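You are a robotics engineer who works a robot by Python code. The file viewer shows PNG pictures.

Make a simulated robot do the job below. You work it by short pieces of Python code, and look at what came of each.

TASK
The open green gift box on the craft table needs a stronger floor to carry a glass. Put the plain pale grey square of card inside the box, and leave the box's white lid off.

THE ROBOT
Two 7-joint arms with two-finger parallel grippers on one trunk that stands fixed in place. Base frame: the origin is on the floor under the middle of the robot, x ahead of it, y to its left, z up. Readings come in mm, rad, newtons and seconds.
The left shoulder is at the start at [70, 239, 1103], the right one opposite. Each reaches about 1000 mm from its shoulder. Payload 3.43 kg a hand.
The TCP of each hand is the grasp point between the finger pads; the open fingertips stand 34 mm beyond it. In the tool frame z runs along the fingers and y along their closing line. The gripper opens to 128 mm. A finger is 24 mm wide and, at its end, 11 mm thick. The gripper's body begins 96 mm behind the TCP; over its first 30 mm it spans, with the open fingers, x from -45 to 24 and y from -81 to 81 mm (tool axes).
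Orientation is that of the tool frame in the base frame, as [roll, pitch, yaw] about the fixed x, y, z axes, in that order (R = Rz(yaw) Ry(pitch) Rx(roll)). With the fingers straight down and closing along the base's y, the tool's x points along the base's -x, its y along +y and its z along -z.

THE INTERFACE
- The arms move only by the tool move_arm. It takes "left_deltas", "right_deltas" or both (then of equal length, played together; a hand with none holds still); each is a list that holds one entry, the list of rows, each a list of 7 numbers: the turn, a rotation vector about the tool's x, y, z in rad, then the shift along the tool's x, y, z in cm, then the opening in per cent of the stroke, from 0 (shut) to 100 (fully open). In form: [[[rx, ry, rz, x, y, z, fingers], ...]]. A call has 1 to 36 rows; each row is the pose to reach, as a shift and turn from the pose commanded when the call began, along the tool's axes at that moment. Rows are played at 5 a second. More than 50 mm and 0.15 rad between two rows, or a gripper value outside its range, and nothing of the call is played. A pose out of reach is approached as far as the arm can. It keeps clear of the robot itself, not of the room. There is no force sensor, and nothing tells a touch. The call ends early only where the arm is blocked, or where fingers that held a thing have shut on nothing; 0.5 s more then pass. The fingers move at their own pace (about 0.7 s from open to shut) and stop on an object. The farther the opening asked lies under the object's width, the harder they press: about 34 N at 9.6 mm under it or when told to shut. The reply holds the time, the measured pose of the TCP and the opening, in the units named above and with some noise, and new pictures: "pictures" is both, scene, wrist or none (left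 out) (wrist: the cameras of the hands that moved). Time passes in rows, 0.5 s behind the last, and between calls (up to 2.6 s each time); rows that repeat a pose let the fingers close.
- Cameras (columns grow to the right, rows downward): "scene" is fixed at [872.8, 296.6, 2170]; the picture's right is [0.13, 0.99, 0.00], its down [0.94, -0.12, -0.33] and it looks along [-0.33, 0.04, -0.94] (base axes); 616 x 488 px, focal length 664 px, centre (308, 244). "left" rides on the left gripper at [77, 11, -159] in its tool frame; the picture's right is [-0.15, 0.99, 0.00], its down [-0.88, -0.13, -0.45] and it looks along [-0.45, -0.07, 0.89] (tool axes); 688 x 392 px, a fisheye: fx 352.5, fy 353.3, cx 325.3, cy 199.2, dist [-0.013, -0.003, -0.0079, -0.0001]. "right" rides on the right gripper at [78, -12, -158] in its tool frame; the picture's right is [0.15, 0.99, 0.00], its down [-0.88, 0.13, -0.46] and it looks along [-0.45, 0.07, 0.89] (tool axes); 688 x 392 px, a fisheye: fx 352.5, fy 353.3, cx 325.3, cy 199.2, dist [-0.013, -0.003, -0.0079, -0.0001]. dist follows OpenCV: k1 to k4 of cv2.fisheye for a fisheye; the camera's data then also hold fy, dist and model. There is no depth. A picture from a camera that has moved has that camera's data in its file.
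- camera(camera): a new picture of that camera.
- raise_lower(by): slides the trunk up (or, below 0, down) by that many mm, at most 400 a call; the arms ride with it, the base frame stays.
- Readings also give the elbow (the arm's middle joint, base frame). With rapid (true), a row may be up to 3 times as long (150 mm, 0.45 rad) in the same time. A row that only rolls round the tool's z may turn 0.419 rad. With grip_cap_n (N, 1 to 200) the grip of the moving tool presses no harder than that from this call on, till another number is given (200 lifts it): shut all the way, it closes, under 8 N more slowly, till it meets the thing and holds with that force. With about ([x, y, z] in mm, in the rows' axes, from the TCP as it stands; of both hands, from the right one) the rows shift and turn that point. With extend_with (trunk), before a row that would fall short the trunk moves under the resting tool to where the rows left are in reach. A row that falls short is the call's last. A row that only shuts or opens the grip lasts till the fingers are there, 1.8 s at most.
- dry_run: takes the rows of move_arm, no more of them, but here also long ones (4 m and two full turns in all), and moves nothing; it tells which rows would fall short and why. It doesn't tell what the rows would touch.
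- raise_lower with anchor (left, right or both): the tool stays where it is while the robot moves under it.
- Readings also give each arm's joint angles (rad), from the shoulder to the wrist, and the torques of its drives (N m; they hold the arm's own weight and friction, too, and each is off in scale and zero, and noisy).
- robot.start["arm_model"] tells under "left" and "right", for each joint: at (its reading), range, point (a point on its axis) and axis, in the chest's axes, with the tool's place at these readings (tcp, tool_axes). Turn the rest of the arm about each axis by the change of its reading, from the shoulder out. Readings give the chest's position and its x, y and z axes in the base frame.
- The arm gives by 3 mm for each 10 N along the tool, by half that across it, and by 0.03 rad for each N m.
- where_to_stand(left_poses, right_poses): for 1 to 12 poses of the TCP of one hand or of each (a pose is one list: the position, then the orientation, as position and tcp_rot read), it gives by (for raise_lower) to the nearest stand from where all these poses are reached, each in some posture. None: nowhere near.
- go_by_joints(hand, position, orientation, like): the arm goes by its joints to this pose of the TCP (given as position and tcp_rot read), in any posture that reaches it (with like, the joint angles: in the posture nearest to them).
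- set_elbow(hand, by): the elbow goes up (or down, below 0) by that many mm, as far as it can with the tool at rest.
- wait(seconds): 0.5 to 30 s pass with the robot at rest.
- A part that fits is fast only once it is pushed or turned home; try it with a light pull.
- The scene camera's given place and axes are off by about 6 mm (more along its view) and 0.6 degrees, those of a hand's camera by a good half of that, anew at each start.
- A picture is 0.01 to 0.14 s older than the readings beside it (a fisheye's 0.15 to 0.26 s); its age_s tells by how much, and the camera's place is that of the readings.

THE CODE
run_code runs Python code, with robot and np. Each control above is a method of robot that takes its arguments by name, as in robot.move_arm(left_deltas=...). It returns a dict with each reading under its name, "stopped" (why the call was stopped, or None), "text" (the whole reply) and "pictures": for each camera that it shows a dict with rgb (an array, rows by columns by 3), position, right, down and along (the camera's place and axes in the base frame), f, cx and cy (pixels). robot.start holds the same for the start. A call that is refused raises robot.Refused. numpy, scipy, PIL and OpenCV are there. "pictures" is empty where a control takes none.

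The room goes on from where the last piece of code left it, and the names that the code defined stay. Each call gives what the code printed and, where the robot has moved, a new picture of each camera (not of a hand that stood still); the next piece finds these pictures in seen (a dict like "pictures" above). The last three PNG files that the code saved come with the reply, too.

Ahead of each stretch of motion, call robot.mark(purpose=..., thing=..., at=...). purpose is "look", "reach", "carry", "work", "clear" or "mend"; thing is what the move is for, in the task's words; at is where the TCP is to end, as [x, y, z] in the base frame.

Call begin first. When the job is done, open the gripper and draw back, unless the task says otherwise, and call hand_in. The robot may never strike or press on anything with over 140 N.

Request:
begin()

```text
The code runs in /workdir/runs/start0.
time_s: 0.0
left_position: [390.6, 470.8, 1126.9]
left_tcp_rot: [-3.14, 0.0, -3.141]
left_finger_gap: 128.0
left_joint angles: [0.094, 2.098, 0.246, 2.009, 2.19, -1.628, 0.501]
left_joint torques: [7.68, 23.31, 8.33, -6.07, 0.29, 0.07, -0.19]
left_elbow: [79.1, 605.3, 1329.2]
right_position: [602.3, 18.3, 1152.5]
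right_tcp_rot: [-3.14, 0.0, 3.14]
right_finger_gap: 128.6
right_joint angles: [1.969, 0.148, -1.393, 1.286, -1.244, 1.894, -1.915]
right_joint torques: [28.54, 1.46, 9.45, -0.54, -0.03, 0.16, -0.18]
right_elbow: [462.8, -270.2, 1275.7]
trunk travel left (down, up): [-583.0, 357.0]
chest position: [3.2, 2.8, 1103.1]
chest axes: [[1.0, 0.0, -0.0033], [0.0, 1.0, -0.0018], [0.0033, 0.0018, 1.0]]
at 0 s; pictures: scene, right, left
```

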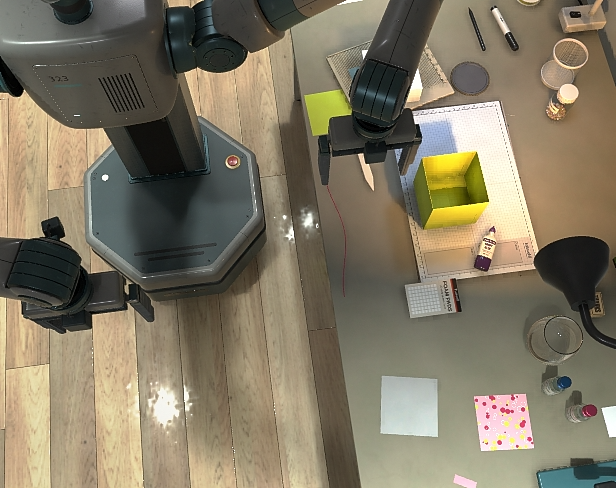

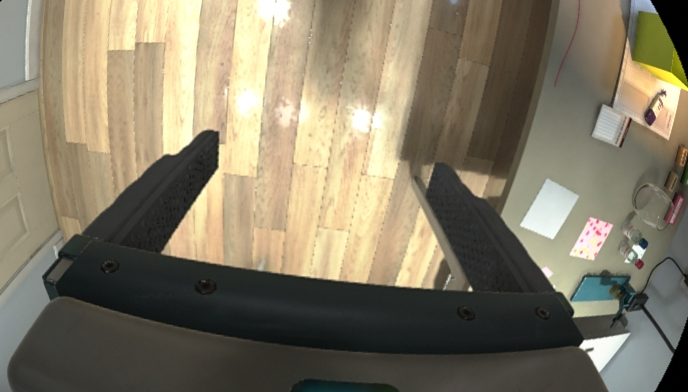

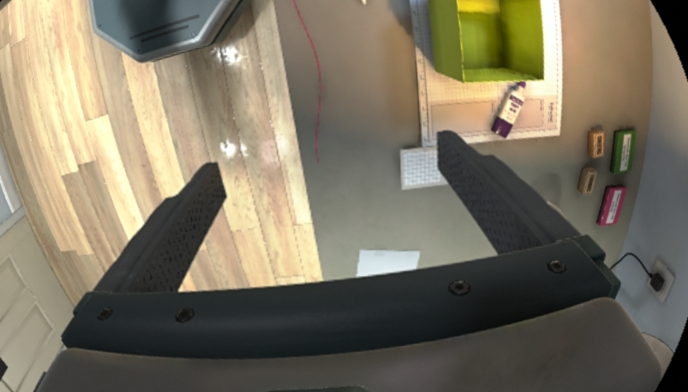

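```python
from PIL import Image
import cv2, json
S=robot.start
print(S.keys())
for k,p in S['pictures'].items():
    print(k,{a:b for a,b in p.items() if a!='rgb'})
print(S['arm_model'])
def up(rgb,name,box=None,s=2):
    im=Image.fromarray(np.asarray(rgb).astype(np.uint8))
    if box: im=im.crop(box)
    im=im.resize((int(im.width*s),int(im.height*s)),Image.LANCZOS); im.save(name)
up(S['pictures']['scene']['rgb'],'a.png',(280,0,616,488),3)
up(S['pictures']['left']['rgb'],'b.png',None,2)
up(S['pictures']['right']['rgb'],'c.png',(480,0,688,392),3)
```

```text
dict_keys(['stopped', 'text', 'time_s', 'left_position', 'left_tcp_rot', 'left_finger_gap', 'left_joint angles', 'left_joint torques', 'left_elbow', 'right_position', 'right_tcp_rot', 'right_finger_gap', 'right_joint angles', 'right_joint torques', 'right_elbow', 'trunk travel left (down, up)', 'chest position', 'chest axes', 'pictures', 'arm_model'])
scene {'position': array([ 872.8,  296.6, 2170. ]), 'right': array([0.1276, 0.9918, 0.    ]), 'down': array([ 0.9361, -0.1205, -0.3304]), 'along': array([-0.3277,  0.0422, -0.9438]), 'f': 664.5, 'cx': 308.0, 'cy': 244.0, 'age_s': 0.112}
right {'position': array([ 525.2,    6.7, 1312.8]), 'right': array([-1.466e-01,  9.892e-01, -8.000e-04]), 'down': array([0.8821, 0.131 , 0.4526]), 'along': array([ 0.4478,  0.0656, -0.8917]), 'f': 352.5, 'cx': 325.3, 'cy': 199.2, 'fy': 353.3, 'dist': array([-0.013 , -0.003 , -0.0079, -0.0001]), 'model': 'fisheye', 'age_s': 0.199}
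left {'position': array([ 314.8,  482.7, 1286. ]), 'right': array([1.442e-01, 9.896e-01, 1.000e-04]), 'down': array([ 0.8814, -0.1284,  0.4546]), 'along': array([ 0.4499, -0.0654, -0.8906]), 'f': 352.5, 'cx': 325.3, 'cy': 199.2, 'fy': 353.3, 'dist': array([-0.013 , -0.003 , -0.0079, -0.0001]), 'model': 'fisheye', 'age_s': 0.218}
{'left': {'at': [0.09372, 2.09736, 0.24592, 2.00957, 2.18952, -1.62857, 0.50039], 'range': [[-1.15192, 2.96706], [-0.40143, 2.56563], [-2.56563, 2.56563], [0.03491, 2.51327], [-2.86234, 2.86234], [-2.00713, 2.00713], [-3.00197, 3.00197]], 'point': [[66.4, 161.3, 0.9], [66.4, 237.4, 1.0], [60.1, 348.4, 65.5], [76.3, 603.4, 225.9], [182.4, 575.7, 251.5], [382.9, 466.3, 265.6], [383.2, 466.4, 210.6]], 'axis': [[0.0, -1.0, -0.0018], [0.9953, -0.0002, 0.0969], [0.0487, -0.8637, -0.5017], [0.3236, 0.4889, -0.8101], [-0.8761, 0.4781, -0.0615], [-0.4788, -0.8779, -0.0051], [-0.0057, -0.0027, 1.0]], 'slides': [False, False, False, False, False, False, False], 'tcp': [384.3, 466.9, 29.6], 'tool_axes': [[-1.0, -0.001, -0.0057], [-0.0011, 1.0, 0.0027], [0.0057, 0.0027, -1.0]]}, 'right': {'at': [1.96821, 0.14835, -1.39207, 1.28666, -1.24425, 1.89368, -1.91375], 'range': [[-1.15192, 2.96706], [-0.40143, 2.56563], [-2.56563, 2.56563], [0.03491, 2.51327], [-2.86234, 2.86234], [-2.00713, 2.00713], [-3.00197, 3.00197]], 'point': [[66.4, -165.3, 0.3], [66.4, -241.5, 0.1], [183.4, -260.6, 49.7], [458.6, -273.4, 172.5], [520.7, -190.8, 217.2], [593.4, 13.4, 290.7], [593.7, 13.5, 235.7]], 'axis': [[0.0, -1.0, -0.0018], [0.39, 0.0017, -0.9208], [0.9107, -0.1486, 0.3855], [-0.408, -0.1774, 0.8956], [0.3173, 0.8922, 0.3214], [-0.9417, 0.3365, -0.0042], [0.0054, 0.0027, -1.0]], 'slides': [False, False, False, False, False, False, False], 'tcp': [594.7, 14.0, 54.7], 'tool_axes':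 [[-1.0, 0.0002, -0.0054], [0.0001, 1.0, 0.0027], [0.0054, 0.0027, -1.0]]}}
at 0 s; pictures: a.png, b.png, c.png
```

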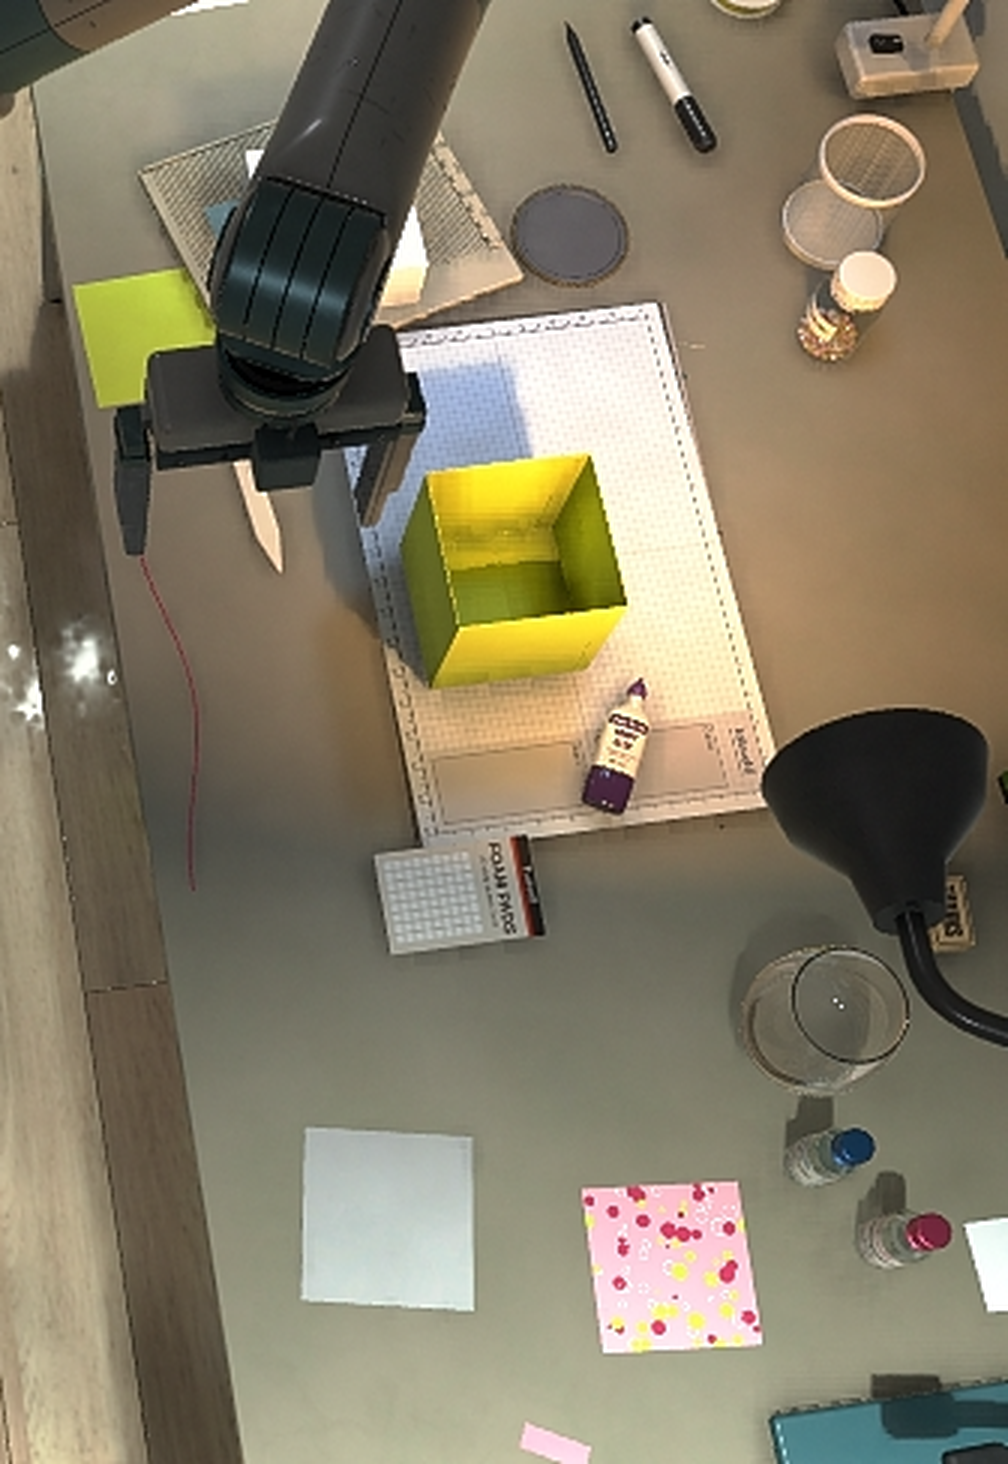

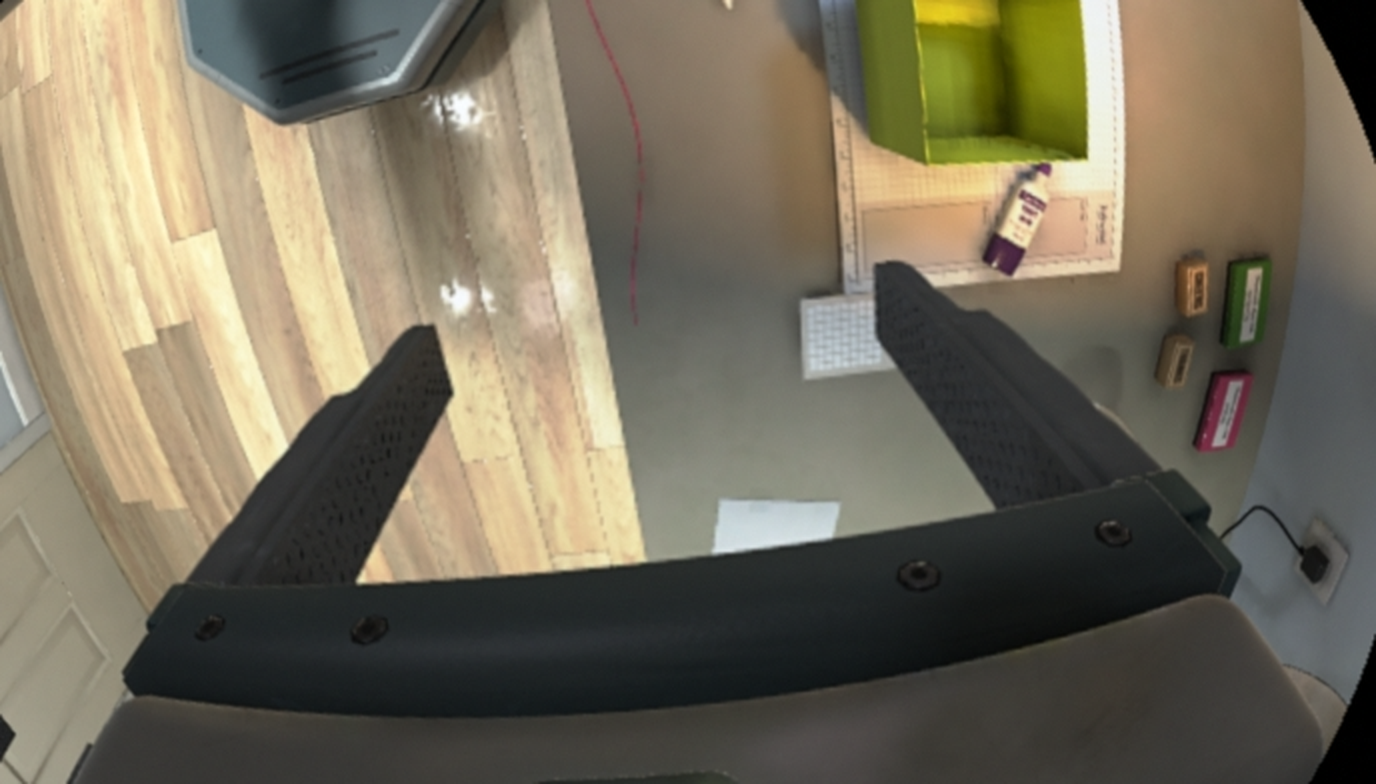

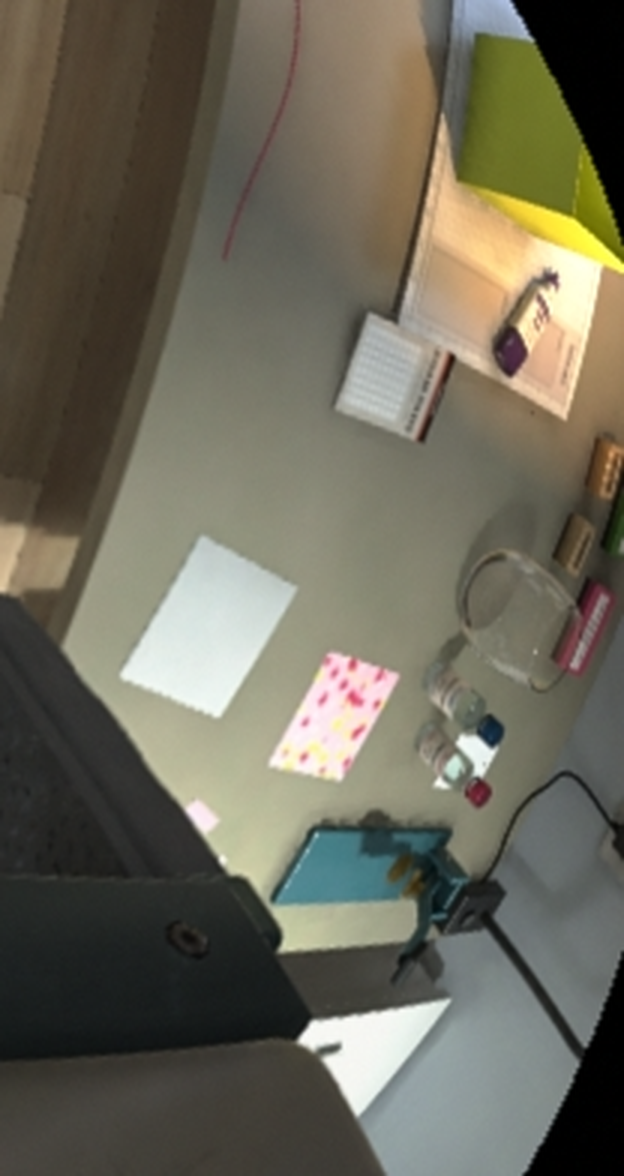

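```python
from scipy.spatial.transform import Rotation as Rot
def ray(p,u,v):
    if p.get('model')=='fisheye':
        K=np.array([[p['f'],0,p['cx']],[0,p['fy'],p['cy']],[0,0,1.]])
        xy=cv2.fisheye.undistortPoints(np.array([[[u,v]]],float),K,np.array(p['dist'],float))[0,0]
    else:
        xy=np.array([(u-p['cx'])/p['f'],(v-p['cy'])/p['f']])
    d=xy[0]*np.array(p['right'])+xy[1]*np.array(p['down'])+np.array(p['along'])
    return np.array(p['position'],float),d/np.linalg.norm(d)
def proj(p,X):
    X=np.atleast_2d(np.array(X,float))-np.array(p['position'])
    c=np.stack([X@np.array(p['right']),X@np.array(p['down']),X@np.array(p['along'])],1)
    if p.get('model')=='fisheye':
        r=np.hypot(c[:,0],c[:,1]); th=np.arctan2(r,c[:,2]); k=p['dist']
        td=th*(1+k[0]*th**2+k[1]*th**4+k[2]*th**6+k[3]*th**8)
        return np.stack([p['cx']+p['f']*td*c[:,0]/r,p['cy']+p['fy']*td*c[:,1]/r],1)
    return np.stack([p['cx']+p['f']*c[:,0]/c[:,2],p['cy']+p['f']*c[:,1]/c[:,2]],1)
def onz(p,u,v,z):
    o,d=ray(p,u,v); return o+d*(z-o[2])/d[2]
def tri(obs):
    A=np.zeros((3,3));b=np.zeros(3)
    for p,u,v in obs:
        o,d=ray(p,u,v);M=np.eye(3)-np.outer(d,d);A+=M;b+=M@o
    X=np.linalg.solve(A,b)
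    return X,[np.round(proj(p,X)[0]-[u,v],1) for p,u,v in obs]
def avg(cam,n=6):
    ps=[robot.camera(camera=cam)['pictures'][cam] for i in range(n)]
    p=dict(ps[0]); p['rgb']=np.mean([q['rgb'].astype(float) for q in ps],0)
    for k in ['position','right','down','along']:
        p[k]=np.mean([q[k] for q in ps],0)
    return p
from PIL import ImageDraw
def zoom(p,name,box,s,pts=None,step=10):
    rgb=p['rgb'] if isinstance(p,dict) else p
    im=Image.fromarray(np.clip(rgb,0,255).astype(np.uint8)).crop(box)
    im=im.resize((int(im.width*s),int(im.height*s)),Image.BICUBIC)
    d=ImageDraw.Draw(im)
    for u in range((box[0]//step+1)*step,box[2],step):
        x=(u-box[0]+.5)*s; d.line([(x,0),(x,8)],fill='red'); d.text((x+2,8),str(u),fill='red')
    for v in range((box[1]//step+1)*step,box[3],step):
        y=(v-box[1]+.5)*s; d.line([(0,y),(8,y)],fill='red'); d.text((10,y-4),str(v),fill='red')
    if pts is not None:
        for u,v in pts:
            x=(u-box[0]+.5)*s;y=(v-box[1]+.5)*s
            d.ellipse([x-2,y-2,x+2,y+2],outline='red')
    im.save(name)
np.set_printoptions(precision=3,suppress=True)
sc0=avg('scene');l0=avg('left');r0=avg('right')
zoom(sc0,'a.png',(330,350,470,460),7)
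zoom(sc0,'b.png',(395,130,505,245),8)
zoom(r0,'c.png',(495,160,625,270),7)
```

```text
at 0 s; pictures: a.png, b.png, c.png
```

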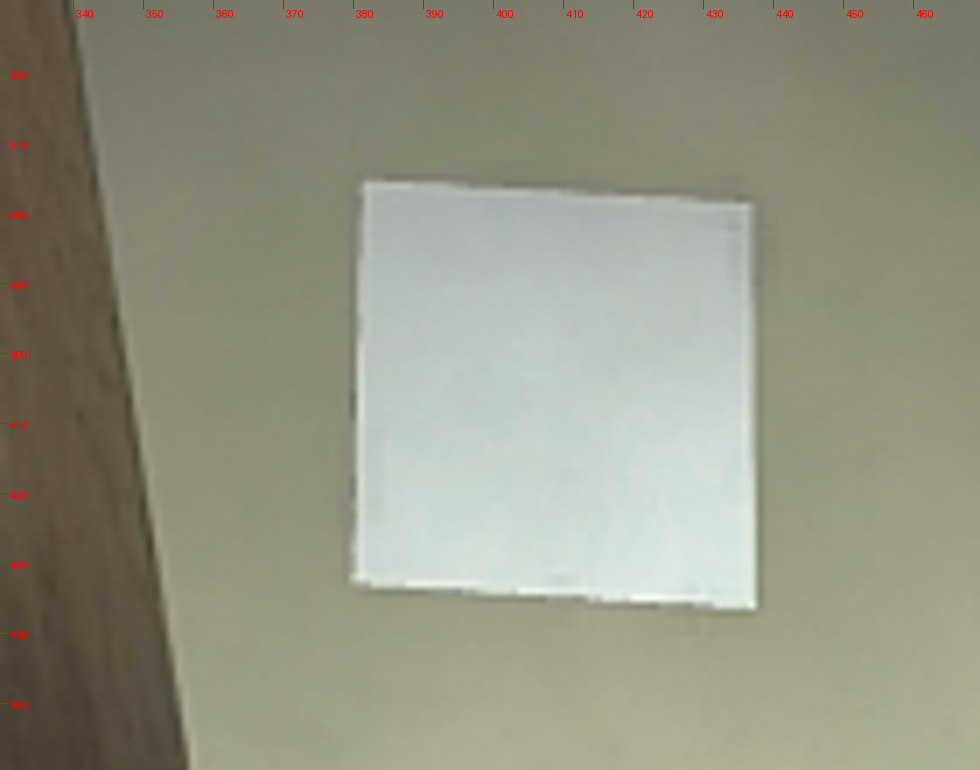

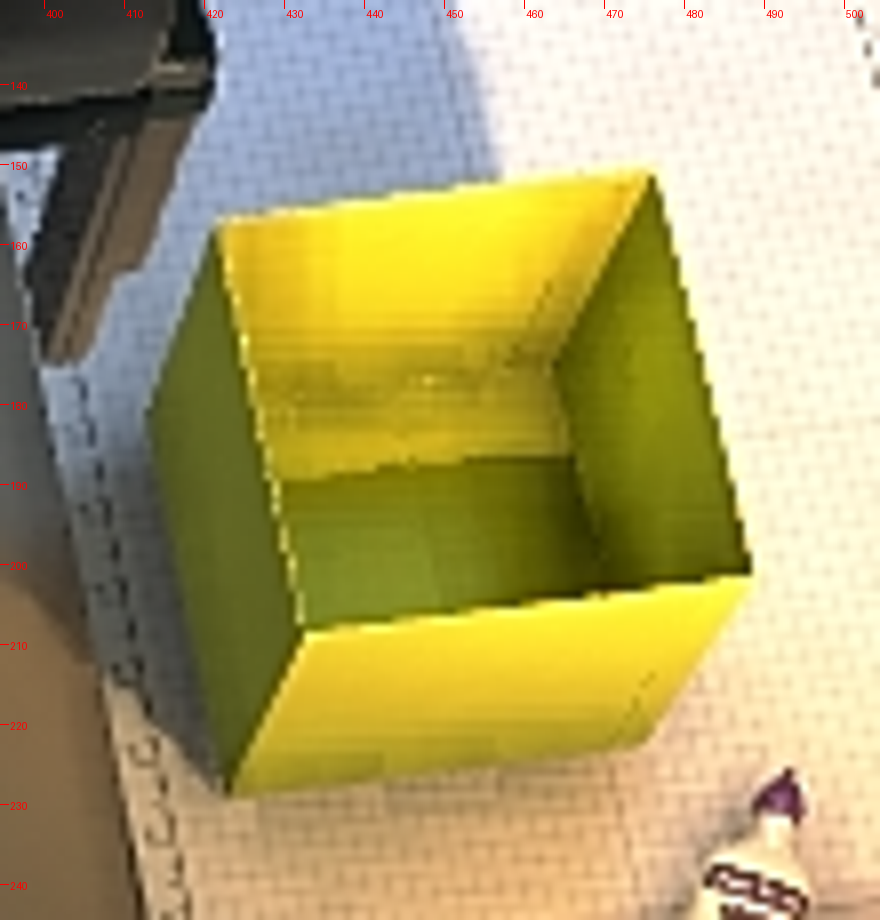

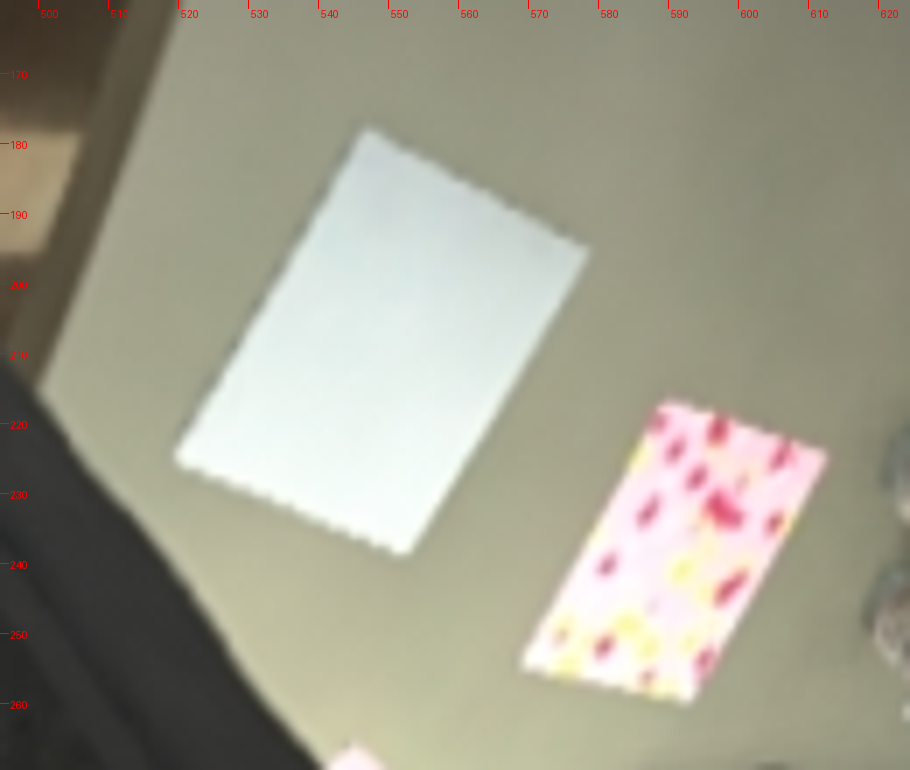

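```python
def Z(box,s,x,y): return (box[0]+x/s-.5,box[1]+y/s-.5)
cs=[Z((330,350),7,*q) for q in [(362,180),(753,202),(757,610),(353,583)]]
cr=[Z((495,160),7,*q) for q in [(366,126),(590,250),(407,557),(173,459)]]
for a,b in zip(cs,cr): print(tri([(sc0,*a),(r0,*b)]))
zoom(l0,'a.png',(400,0,580,150),6)
zoom(l0,'b.png',(290,200,450,290),6)
zoom(sc0,'c.png',(290,20,470,200),6)
```

```text
(array([691.961, 475.651, 757.764]), [array([ 0.1, -0.3]), array([-0.2,  0.2])])
(array([714.245, 590.946, 755.273]), [array([-0.1,  0.3]), array([ 0.2, -0.2])])
(array([830.056, 570.056, 753.761]), [array([-0.,  0.]), array([ 0., -0.])])
(array([806.489, 454.615, 754.938]), [array([ 0.3, -0.5]), array([-0.5,  0.3])])
at 0 s; pictures: a.png, b.png, c.png
```

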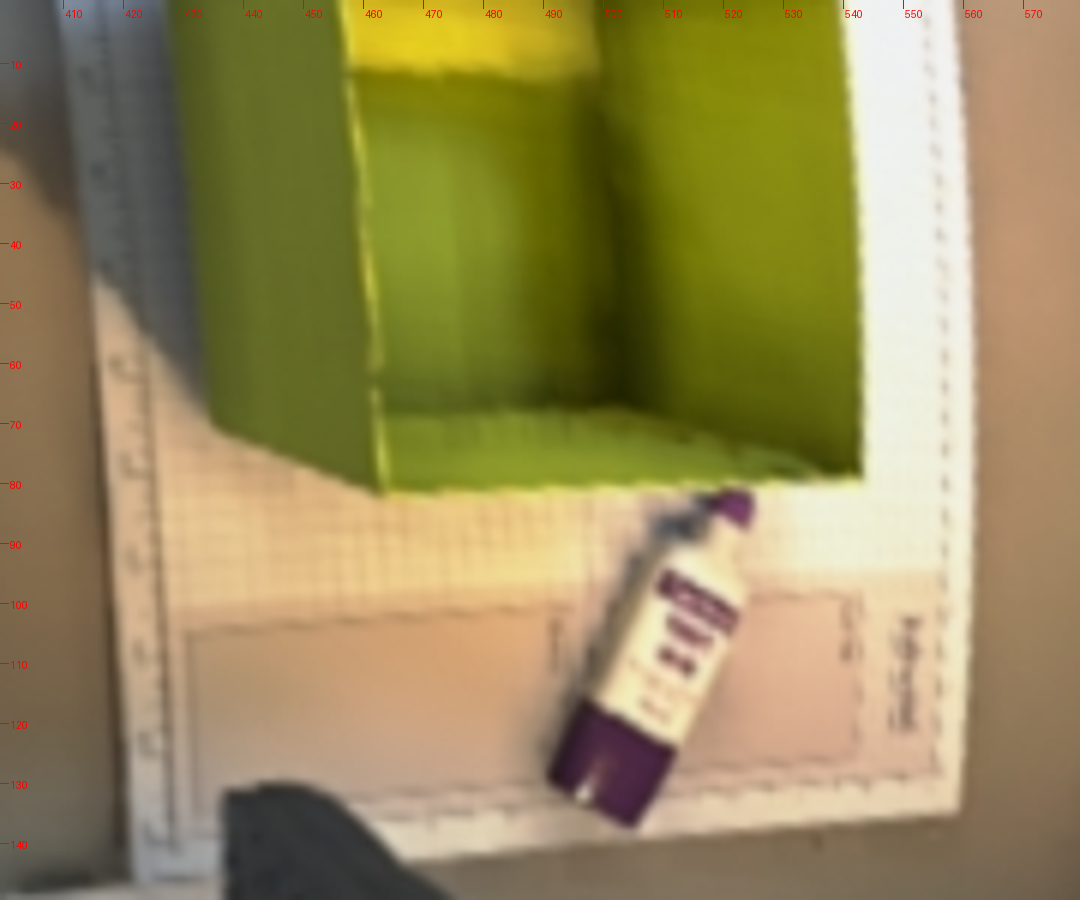

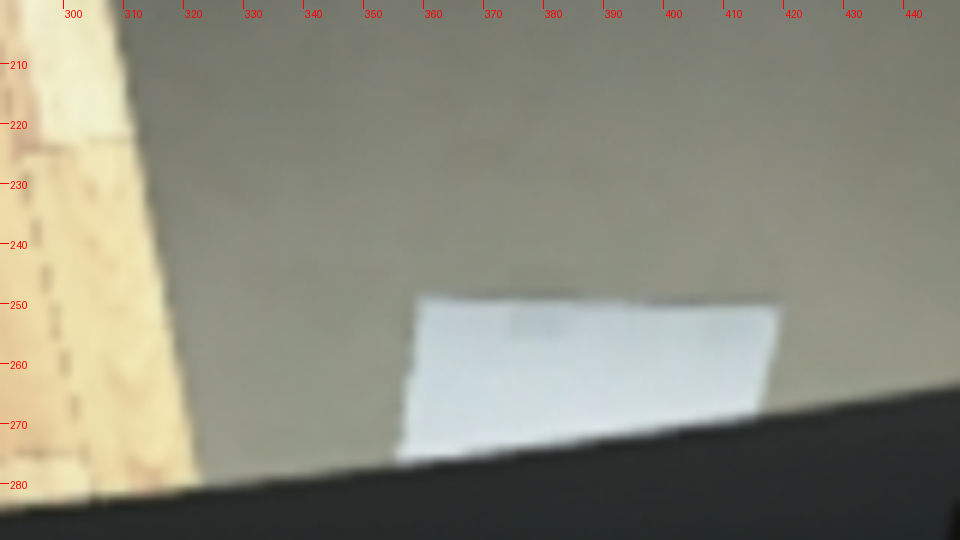

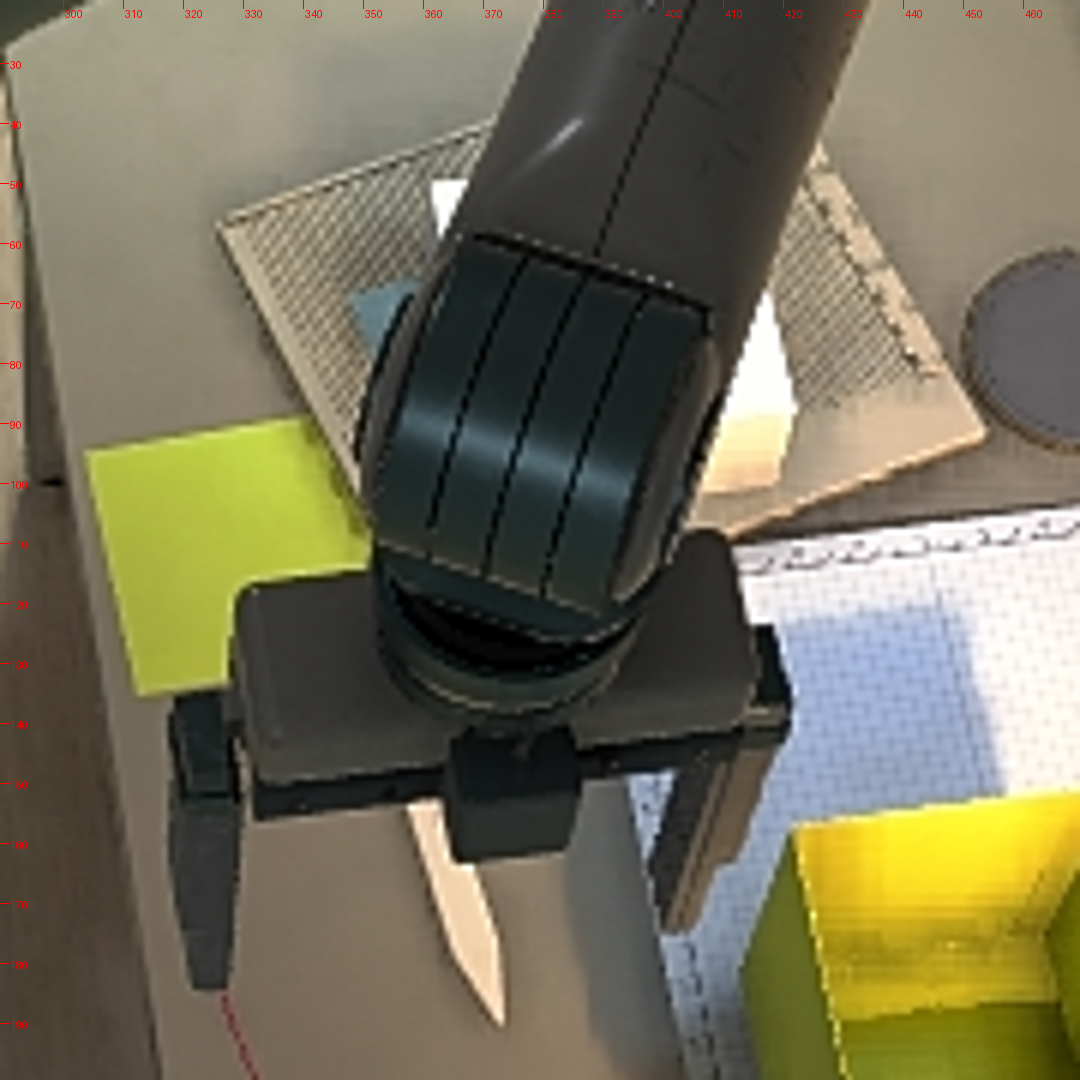

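```python
cl=[Z((290,200),6,*q) for q in [(418,296),(782,306)]]
for a,b,c in zip(cs,cr,cl): 
    print('3',tri([(sc0,*a),(r0,*b),(l0,*c)])); print('lr',tri([(r0,*b),(l0,*c)])); print('ls',tri([(sc0,*a),(l0,*c)]))
bs=[Z((395,130),8,*q) for q in [(217,220),(653,169),(753,574),(305,633)]]
bb=[Z((395,130),8,*q) for q in [(146,412),(553,362),(648,742),(228,797)]]
bl=[Z((400,0),6,*q) for q in [(864,479),(384,495)]]
print(tri([(sc0,*bs[2]),(l0,*bl[0])]))
print(tri([(sc0,*bs[3]),(l0,*bl[1])]))
print(tri([(sc0,*bb[3]),(l0,*Z((400,0),6,213,427))]))
for z in [860,870,880]:
    P=np.array([onz(sc0,*q,z) for q in bs]);print(z,P,np.linalg.norm(P-np.roll(P,1,0),axis=1))
P=np.array([onz(sc0,*q,758) for q in bb]);print(P,np.linalg.norm(P-np.roll(P,1,0),axis=1))
for q in [Z((330,350),7,72,0),Z((330,350),7,190,770),Z((290,20),6,160,1070),Z((290,20),6,10,50)]: print('edge',onz(sc0,*q,755))
for q in [Z((290,200),6,110,10),Z((290,200),6,203,480)]: print('edge l',onz(l0,*q,755))
for q in [Z((495,160),7,180,0),Z((495,160),7,42,385)]: print('edge r',onz(r0,*q,755))
zoom(r0,'a.png',(590,0,688,150),6)
zoom(sc0,'b.png',(480,200,616,488),4)
zoom(r0,'c.png',(520,200,688,392),5)
```

```text
3 (array([693.449, 483.034, 751.244]), [array([3.4, 0.4]), array([0.5, 0.1]), array([-4.2, -0.6])])
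lr (array([697.978, 489.804, 744.22 ]), [array([0.4, 1.3]), array([-0.7, -1.2])])
ls (array([692.876, 483.316, 753.542]), [array([ 3.6, -0.1]), array([-4. , -0.1])])
3 (array([715.437, 597.647, 752.146]), [array([2.9, 0.6]), array([1.2, 0.1]), array([-4.1, -0.7])])
lr (array([721.682, 606.26 , 743.298]), [array([0.4, 1.3]), array([-0.7, -1.4])])
ls (array([713.654, 597.633, 757.633]), [array([ 3.2, -0.6]), array([-3.5,  0.2])])
(array([385.069, 739.328, 903.288]), [array([ 1.6, -1.4]), array([-2.8,  1.3])])
(array([385.322, 625.394, 899.29 ]), [array([ 3.1, -1.5]), array([-5.6,  1.3])])
(array([386.318, 626.006, 780.199]), [array([ 3.4, -1.2]), array([-5.2,  0.9])])
860 [[249.556 627.638 860.   ]
 [249.522 749.242 860.   ]
 [371.206 750.348 860.   ]
 [372.677 628.444 860.   ]] [123.123 121.604 121.689 121.913]
870 [[254.314 625.111 870.   ]
 [254.28  745.787 870.   ]
 [375.035 746.885 870.   ]
 [376.495 625.911 870.   ]] [122.183 120.676 120.76  120.983]
880 [[259.072 622.584 880.   ]
 [259.038 742.332 880.   ]
 [378.864 743.421 880.   ]
 [380.312 623.378 880.   ]] [121.243 119.748 119.831 120.052]
[[259.495 621.514 758.   ]
 [258.897 742.289 758.   ]
 [379.159 744.794 758.   ]
 [380.363 623.121 758.   ]] [120.879 120.776 120.288 121.679]
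edge [627.12  396.747 755.   ]
edge [852.902 398.554 755.   ]
edge [271.719 393.041 755.   ]
edge [-202.347  391.814  755.   ]
edge l [582.466 413.823 755.   ]
edge l [756.348 414.589 755.   ]
edge r [668.818 398.016 755.   ]
edge r [787.738 398.201 755.   ]
at 0 s; pictures: a.png, b.png, c.png
```

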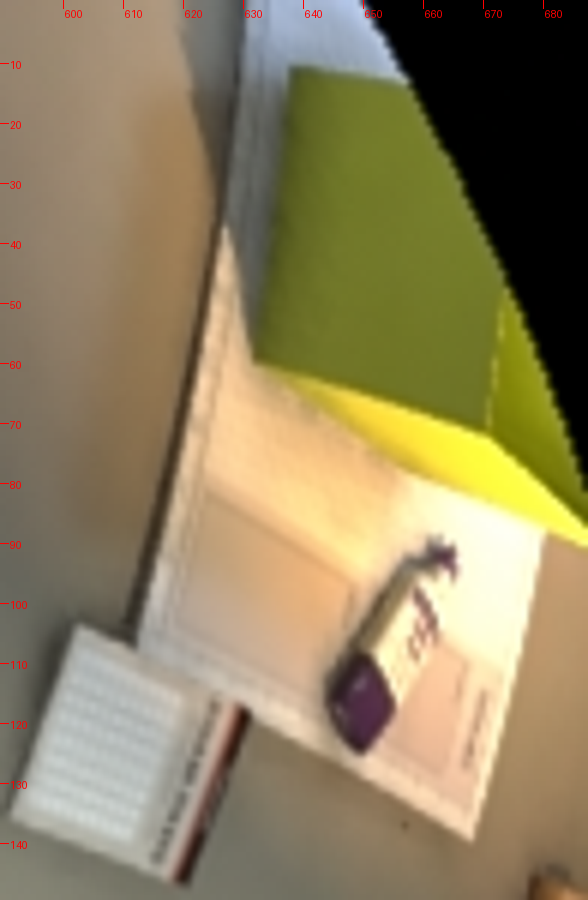

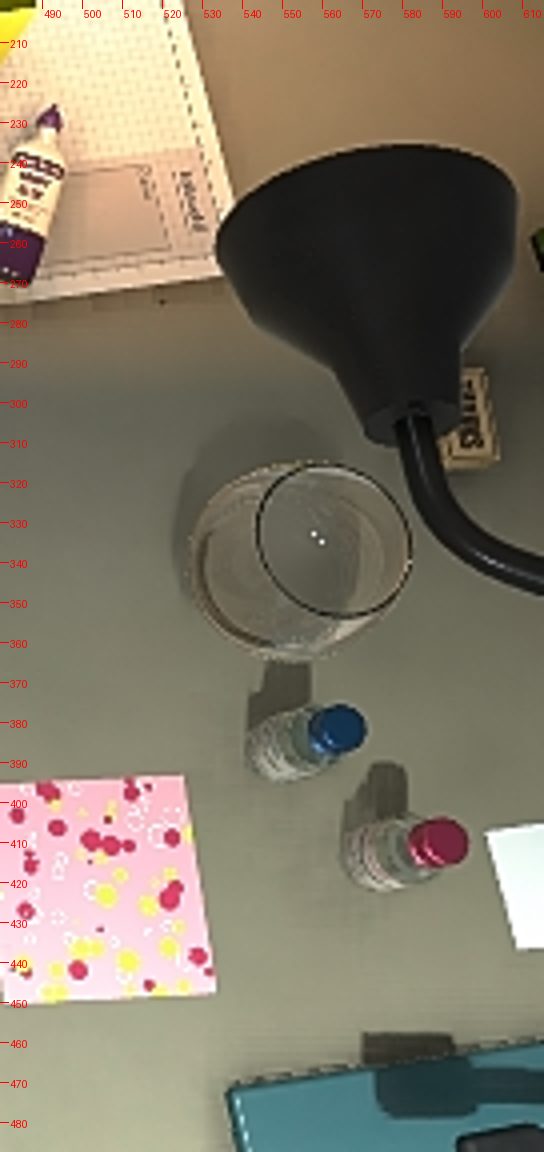

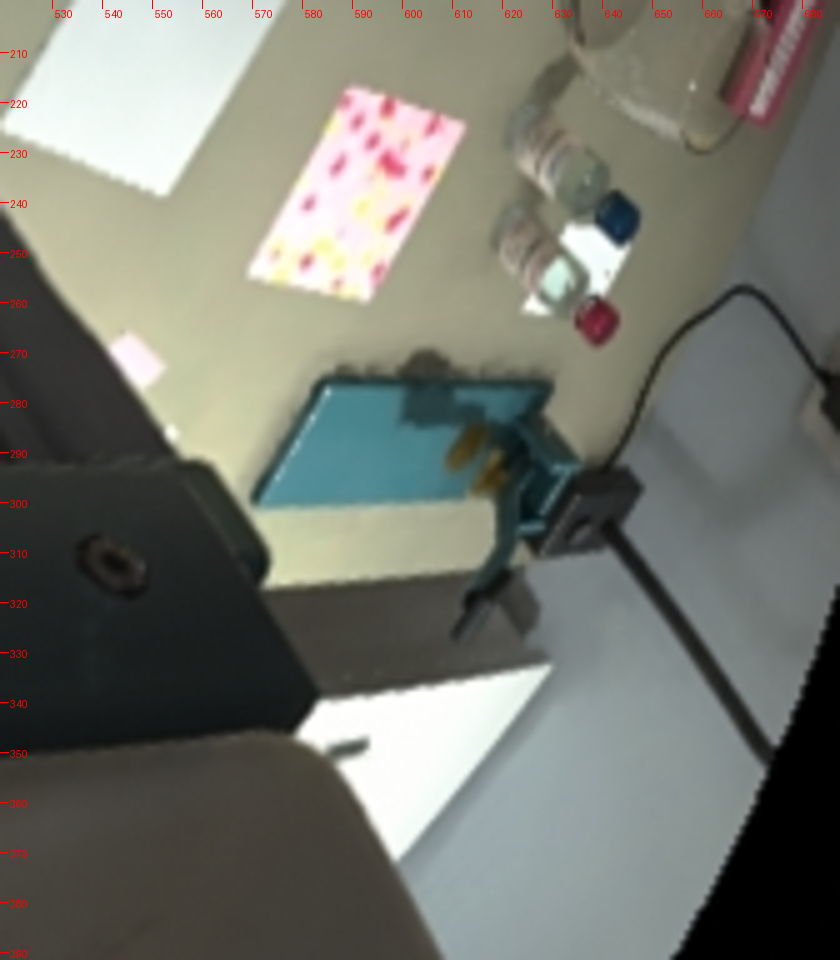

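```python
# lamp from shadow
sh=onz(sc0,448.5,118.5,758); c=np.array([259,742,880.]); d=(c-sh)/np.linalg.norm(c-sh)
o,e=ray(sc0,572,262)
t=np.linalg.lstsq(np.stack([d,-e],1),o-c,rcond=None)[0]; print('lamp',c+d*t[0],o+e*t[1])
AM=S['arm_model']['left']
def fk(q,chest=None,full=False):
    R=np.eye(3);t=np.zeros(3);pts=[];axs=[]
    for i in range(7):
        a=np.array(AM['axis'][i]);a=a/np.linalg.norm(a);p=np.array(AM['point'][i])
        pts.append(R@p+t);axs.append(R@a)
        Ri=Rot.from_rotvec(a*(q[i]-AM['at'][i])).as_matrix()
        t=R@(p-Ri@p)+t;R=R@Ri
    C=np.array(S['chest axes']).T; c0=np.array(S['chest position'] if chest is None else chest)
    P=C@(R@np.array(AM['tcp'])+t)+c0; RR=C@R@np.array(AM['tool_axes']).T
    if full: return P,RR,np.array(pts)@C.T+c0,np.array(axs)@C.T
    return P,RR
print(fk(S['left_joint angles']))
def RM(rpy): return Rot.from_euler('xyz',rpy).as_matrix()
def RPY(R): return Rot.from_matrix(R).as_euler('xyz')
D=np.diag([-1.,1,-1])
def ori(yaw,tilt): return Rot.from_euler('z',yaw,degrees=True).as_matrix()@Rot.from_euler('x',tilt,degrees=True).as_matrix()@D
def pose(p,R): return [float(x) for x in list(p)+list(RPY(R))]
print(robot.where_to_stand(left_poses=[pose([765,545,787],ori(-10,0)),pose([745,440,787],ori(-10,0)),pose([725,310,755],ori(-10,90)),pose([730,360,755],ori(-10,90)),pose([320,685,1030],ori(-30,0)),pose([320,678,875],ori(0,30))])['text'])
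cmdP=np.array(S['left_position']);cmdR=RM(S['left_tcp_rot'])
def row(P,R,g): return [float(x) for x in list(Rot.from_matrix(cmdR.T@R).as_rotvec())+list(cmdR.T@(np.array(P)-cmdP)/10)+[g]]
r=robot.dry_run(left_deltas=[[row([765,545,860],ori(-10,0),20),row([765,545,787],ori(-10,0),20),row([745,440,787],ori(-10,0),20),row([735,380,830],ori(-10,40),20),row([725,310,755],ori(-10,90),20),row([730,360,755],ori(-10,90),20),row([700,360,850],ori(-10,80),20),row([400,520,1050],ori(-20,20),20),row([320,685,1030],ori(-30,0),20),row([320,678,875],ori(0,30),20)]])
print(r)
```

```text
lamp [ 606.667  754.402 1160.563] [ 606.293  755.134 1160.994]
(array([ 387.766,  469.685, 1130.96 ]), array([[-1.   , -0.002,  0.003],
       [-0.002,  1.   ,  0.001],
       [-0.003,  0.001, -1.   ]]))
by: None
{'stopped': None, 'text': 'left hand would fall short: row 1, 2, 3, 4, 5, 6, 7, 8 (row 1: joint 1, 2 at its end (1 is at the shoulder); short by 41.0 mm and 0.017 rad; another posture of the arm reaches the last pose; with extend_with the robot looks for a place from which the rows are in reach)', 'left hand would fall short': 'row 1, 2, 3, 4, 5, 6, 7, 8 (row 1: joint 1, 2 at its end (1 is at the shoulder); short by 41.0 mm and 0.017 rad; another posture of the arm reaches the last pose; with extend_with the robot looks for a place from which the rows are in reach)', 'pictures': {}}
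at 0 s; pictures: scene
```

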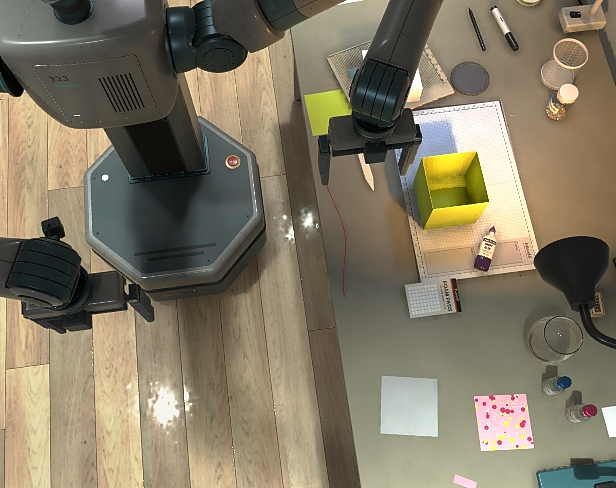

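```python
from scipy.optimize import least_squares
rng=np.array(AM['range']);q0=np.array(S['left_joint angles'])
for q4 in [0.035,0.2,0.4,0.6,0.8,1.0,1.5,2.0]:
    q=q0.copy();q[3]=q4;P,R,pts,ax=fk(q,full=True);print(q4,np.linalg.norm(pts[5]-pts[1]),np.linalg.norm(pts[3]-pts[1]),np.linalg.norm(pts[5]-pts[3]),np.linalg.norm(P-pts[5]))
def ik(P,R,qi,chest=None,w=0.5):
    def f(q):
        p,r=fk(q,chest);return np.r_[p-P,300*Rot.from_matrix(r@R.T).as_rotvec(),w*(q-qi)]
    s=least_squares(f,np.clip(qi,rng[:,0]+.031,rng[:,1]-.031),bounds=(rng[:,0]+.03,rng[:,1]-.03),max_nfev=60)
    return s.x,np.linalg.norm(s.fun[:6])
rs=np.random.RandomState(0)
for P,R in [([765,545,787],ori(-10,0)),([730,360,755],ori(-10,90)),([700,360,755],ori(-30,90)),([320,678,875],ori(0,30))]:
    print(P)
    for i in range(10):
        q,e=ik(np.array(P),R,q0 if i==0 else rs.uniform(rng[:,0],rng[:,1]))
        if e<30 or i==0: print('  ',q,round(e,1),fk(q,full=True)[2][3].round())
```

```text
0.035 766.0953356170221 429.69199870895045 338.19610361728166 236.00653961909345
0.2 767.8177902685243 429.69199870895045 338.196451878464 236.00650020749913
0.4 763.0044995597609 429.69199870895045 338.1968893821723 236.0064511438313
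0.6 750.6788295138733 429.69199870895045 338.19727865736934 236.00641272425244
0.8 730.9695248919471 429.69199870895045 338.19755824831975 236.00639438861649
1.0 704.0832831827405 429.69199870895045 338.19768401627056 236.00640050638847
1.5 607.5192583279696 429.69199870895045 338.1972624433421 236.00649984173737
2.0 474.62695816014633 429.69199870895045 338.1962170951874 236.006582506636
[765, 545, 787]
   [-1.122  2.536  0.205  1.119  2.575 -0.816 -0.29 ] 69.2 [ 404.  479. 1229.]
   [ 1.349  0.555 -0.963  0.391  1.049 -1.574 -0.397] 0.0 [ 443.  443. 1038.]
   [1.284 0.346 0.419 0.39  2.832 1.673 2.488] 0.0 [ 460.  398. 1019.]
   [1.575 0.281 2.263 0.39  0.915 1.329 2.381] 0.0 [ 474.  383. 1084.]
   [1.466 0.239 1.628 0.391 1.58  1.465 2.334] 0.0 [ 476.  373. 1059.]
   [ 1.415  0.243  1.352  0.391 -1.277 -1.527 -0.798] 0.0 [ 474.  374. 1047.]
   [ 1.33   0.286  0.834  0.39  -0.741 -1.626 -0.735] 0.0 [ 467.  384. 1028.]
[730, 360, 755]
   [-1.122  2.536  0.54   1.941  0.848 -1.619  1.032] 251.4 [ 408.  470. 1235.]
   [ 1.31   0.142 -2.274  0.892 -2.457  1.977 -2.328] 0.0 [477. 276. 973.]
   [ 1.357 -0.371  2.536  0.824  2.124 -1.33   0.896] 7.6 [461. 102. 991.]
   [ 0.86   0.18  -1.035  0.892 -0.683 -1.977  0.198] 0.0 [404. 289. 838.]
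   [ 0.749 -0.371  0.587  0.832  0.861  1.271 -2.972] 7.0 [366. 102. 825.]
   [ 0.749 -0.371  0.587  0.832  0.861  1.271 -2.972] 7.0 [366. 102. 825.]
   [ 0.749 -0.371  0.587  0.832  0.861  1.271 -2.972] 7.0 [366. 102. 825.]
   [ 0.601 -0.125 -0.103  1.075  1.571  1.52   2.972] 28.1 [337. 184. 772.]
   [ 1.357 -0.371  2.536  0.824  2.124 -1.33   0.896] 7.6 [461. 102. 991.]
   [ 0.86   0.18  -1.035  0.892 -0.683 -1.977  0.197] 0.0 [404. 289. 838.]
[700, 360, 755]
   [-1.122  2.536  0.442  2.063  0.562 -1.565  1.047] 206.8 [ 407.  473. 1233.]
   [ 1.472  0.228 -2.536  1.421 -2.483  1.929 -2.04 ] 0.0 [ 487.  319. 1035.]
   [ 0.408  0.109 -0.401  1.421 -1.29  -1.433 -0.19 ] 0.0 [267. 274. 723.]
   [ 0.385 -0.371  0.305  1.421 -1.907 -0.828 -0.171] 0.0 [250.  94. 742.]
[320, 678, 875]
   [ 0.161  2.067 -0.709  2.22   1.175 -1.15   0.668] 0.0 [  64.  627. 1290.]
   [ 0.68   1.881 -0.976  2.221 -2.017  1.454 -2.613] 0.0 [  18.  656. 1197.]
   [ 0.662  1.885 -0.964  2.221  1.126 -1.446  0.531] 0.0 [  19.  656. 1199.]
   [ 2.465  0.397  2.287  2.221 -2.832  0.215 -1.149] 0.0 [ 328.  428. 1391.]
   [ 2.625  0.532  2.37   2.221  0.926 -0.364  1.288] 0.0 [ 267.  477. 1403.]
   [-0.884  1.263  0.984  2.221  0.948 -1.918  0.255] 0.0 [   1.  657. 1024.]
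   [-0.203  2.329 -0.675  2.22   1.171 -0.768  0.862] 0.0 [ 151.  565. 1372.]
at 0 s; pictures: none, as the robot has not moved
```

```python
Ph=np.array([738,545,880.]);Rh=ori(-10,0)
for qi in [[1.0,0.8,-0.9,0.7,1.0,-1.5,-0.3],[1.3,0.7,-1.2,0.7,1.2,-1.5,-0.3],[1.0,0.5,-0.4,0.7,0.5,-1.6,-0.5],[1.6,0.7,-1.6,0.7,1.6,-1.5,-0.3]]:
    q,e=ik(Ph,Rh,np.array(qi));print(q,e)
    for s in np.linspace(0,1,9):
        P,R,pts,ax=fk(q0+(q-q0)*s,full=True)
        a=Ph-cmdP;a/=np.linalg.norm(a);dv=P-cmdP
        print('   ',P.round(),R[:,2].round(2),'wrist',pts[5].round(),'elb',pts[3].round(),'dev',round(np.linalg.norm(dv-a*(dv@a))))
for ps in [[pose(Ph,Rh)],[pose([738,545,787],Rh)],[pose([700,360,755],ori(-25,90)),pose([680,310,755],ori(-25,90))],[pose([320,685,1030],ori(-30,0)),pose([320,678,875],ori(0,30))]]:
    print(robot.where_to_stand(left_poses=ps)['text'])
```

```text
[ 1.353  0.7   -0.871  0.768  1.04  -1.818 -0.234] 0.0003562661059769833
    [ 388.  470. 1131.] [ 0.  0. -1.] wrist [ 387.  470. 1367.] elb [  80.  606. 1328.] dev 2
    [ 414.  552. 1118.] [ 0.14 -0.08 -0.99] wrist [ 381.  570. 1351.] elb [  63.  641. 1258.] dev 76
    [ 438.  621. 1080.] [ 0.23 -0.14 -0.96] wrist [ 385.  654. 1307.] elb [  70.  662. 1185.] dev 137
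    [ 470.  667. 1022.] [ 0.26 -0.19 -0.95] wrist [ 409.  711. 1246.] elb [  99.  669. 1117.] dev 176
    [514. 683. 959.] [ 0.25 -0.22 -0.94] wrist [ 455.  735. 1181.] elb [ 148.  661. 1062.] dev 187
    [568. 671. 903.] [ 0.2  -0.24 -0.95] wrist [ 521.  727. 1127.] elb [ 211.  638. 1025.] dev 170
    [628. 637. 867.] [ 0.13 -0.21 -0.97] wrist [ 597.  688. 1095.] elb [ 281.  603. 1011.] dev 129
    [686. 592. 858.] [ 0.06 -0.14 -0.99] wrist [ 673.  625. 1091.] elb [ 350.  555. 1019.] dev 71
    [738. 545. 880.] [ 0. -0. -1.] wrist [ 738.  545. 1116.] elb [ 410.  497. 1050.] dev 0
[ 1.443  0.743 -1.158  0.768  1.268 -1.726 -0.192] 0.00040683765290249385
    [ 388.  470. 1131.] [ 0.  0. -1.] wrist [ 387.  470. 1367.] elb [  80.  606. 1328.] dev 2
    [ 410.  549. 1112.] [ 0.12 -0.11 -0.99] wrist [ 382.  574. 1345.] elb [  61.  641. 1259.] dev 73
    [ 434.  613. 1067.] [ 0.2  -0.19 -0.96] wrist [ 388.  658. 1294.] elb [  67.  662. 1187.] dev 131
    [ 467.  652. 1004.] [ 0.22 -0.25 -0.94] wrist [ 414.  712. 1226.] elb [  96.  669. 1120.] dev 166
    [512. 662. 939.] [ 0.21 -0.3  -0.93] wrist [ 463.  732. 1159.] elb [ 145.  662. 1067.] dev 174
    [567. 646. 884.] [ 0.16 -0.31 -0.94] wrist [ 530.  719. 1105.] elb [ 209.  641. 1034.] dev 157
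    [626. 614. 852.] [ 0.09 -0.27 -0.96] wrist [ 605.  678. 1078.] elb [ 278.  607. 1024.] dev 120
    [684. 577. 849.] [ 0.03 -0.17 -0.99] wrist [ 677.  617. 1081.] elb [ 346.  562. 1038.] dev 67
    [738. 545. 880.] [ 0. -0. -1.] wrist [ 738.  545. 1116.] elb [ 404.  508. 1074.] dev 0
[ 1.239  0.567 -0.337  0.768  0.543 -1.963 -0.385] 0.0004996313856213867
    [ 388.  470. 1131.] [ 0.  0. -1.] wrist [ 387.  470. 1367.] elb [  80.  606. 1328.] dev 2
    [ 421.  558. 1131.] [ 0.19 -0.03 -0.98] wrist [ 377.  565. 1363.] elb [  66.  643. 1253.] dev 85
    [ 449.  639. 1106.] [ 0.31 -0.04 -0.95] wrist [ 376.  648. 1330.] elb [  76.  664. 1176.] dev 156
    [ 479.  698. 1057.] [ 0.36 -0.05 -0.93] wrist [ 394.  710. 1277.] elb [ 107.  668. 1103.] dev 205
    [520. 726. 995.] [ 0.35 -0.07 -0.93] wrist [ 436.  743. 1215.] elb [ 159.  656. 1043.] dev 223
    [572. 720. 935.] [ 0.3  -0.1  -0.95] wrist [ 501.  742. 1159.] elb [ 224.  628. 1001.] dev 207
    [631. 681. 890.] [ 0.22 -0.11 -0.97] wrist [ 580.  707. 1119.] elb [295. 585. 982.] dev 160
    [689. 620. 870.] [ 0.11 -0.08 -0.99] wrist [ 663.  639. 1104.] elb [366. 529. 987.] dev 88
    [738. 545. 880.] [ 0. -0. -1.] wrist [ 738.  545. 1116.] elb [ 427.  461. 1013.] dev 0
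[ 1.607  0.765 -1.62   0.768  1.606 -1.573 -0.172] 0.0004623657476064324
    [ 388.  470. 1131.] [ 0.  0. -1.] wrist [ 387.  470. 1367.] elb [  80.  606. 1328.] dev 2
    [ 406.  545. 1101.] [ 0.1  -0.15 -0.98] wrist [ 383.  581. 1334.] elb [  59.  641. 1258.] dev 70
    [ 428.  601. 1045.] [ 0.16 -0.27 -0.95] wrist [ 391.  666. 1269.] elb [  64.  662. 1185.] dev 123
    [462. 628. 974.] [ 0.17 -0.37 -0.91] wrist [ 422.  715. 1190.] elb [  94.  669. 1119.] dev 154
    [509. 625. 904.] [ 0.14 -0.42 -0.89] wrist [ 475.  725. 1115.] elb [ 146.  662. 1070.] dev 160
    [565. 603. 851.] [ 0.09 -0.42 -0.9 ] wrist [ 544.  703. 1063.] elb [ 212.  641. 1043.] dev 147
    [623. 574. 824.] [ 0.03 -0.36 -0.93] wrist [ 617.  658. 1044.] elb [ 283.  608. 1042.] dev 119
    [682. 552. 831.] [-0.01 -0.22 -0.98] wrist [ 685.  603. 1061.] elb [ 349.  565. 1067.] dev 73
    [738. 545. 880.] [ 0. -0. -1.] wrist [ 738.  545. 1116.] elb [ 401.  513. 1114.] dev 0
by: None
by: None
by: -100.0
by: 0.0
at 0 s; pictures: scene
```

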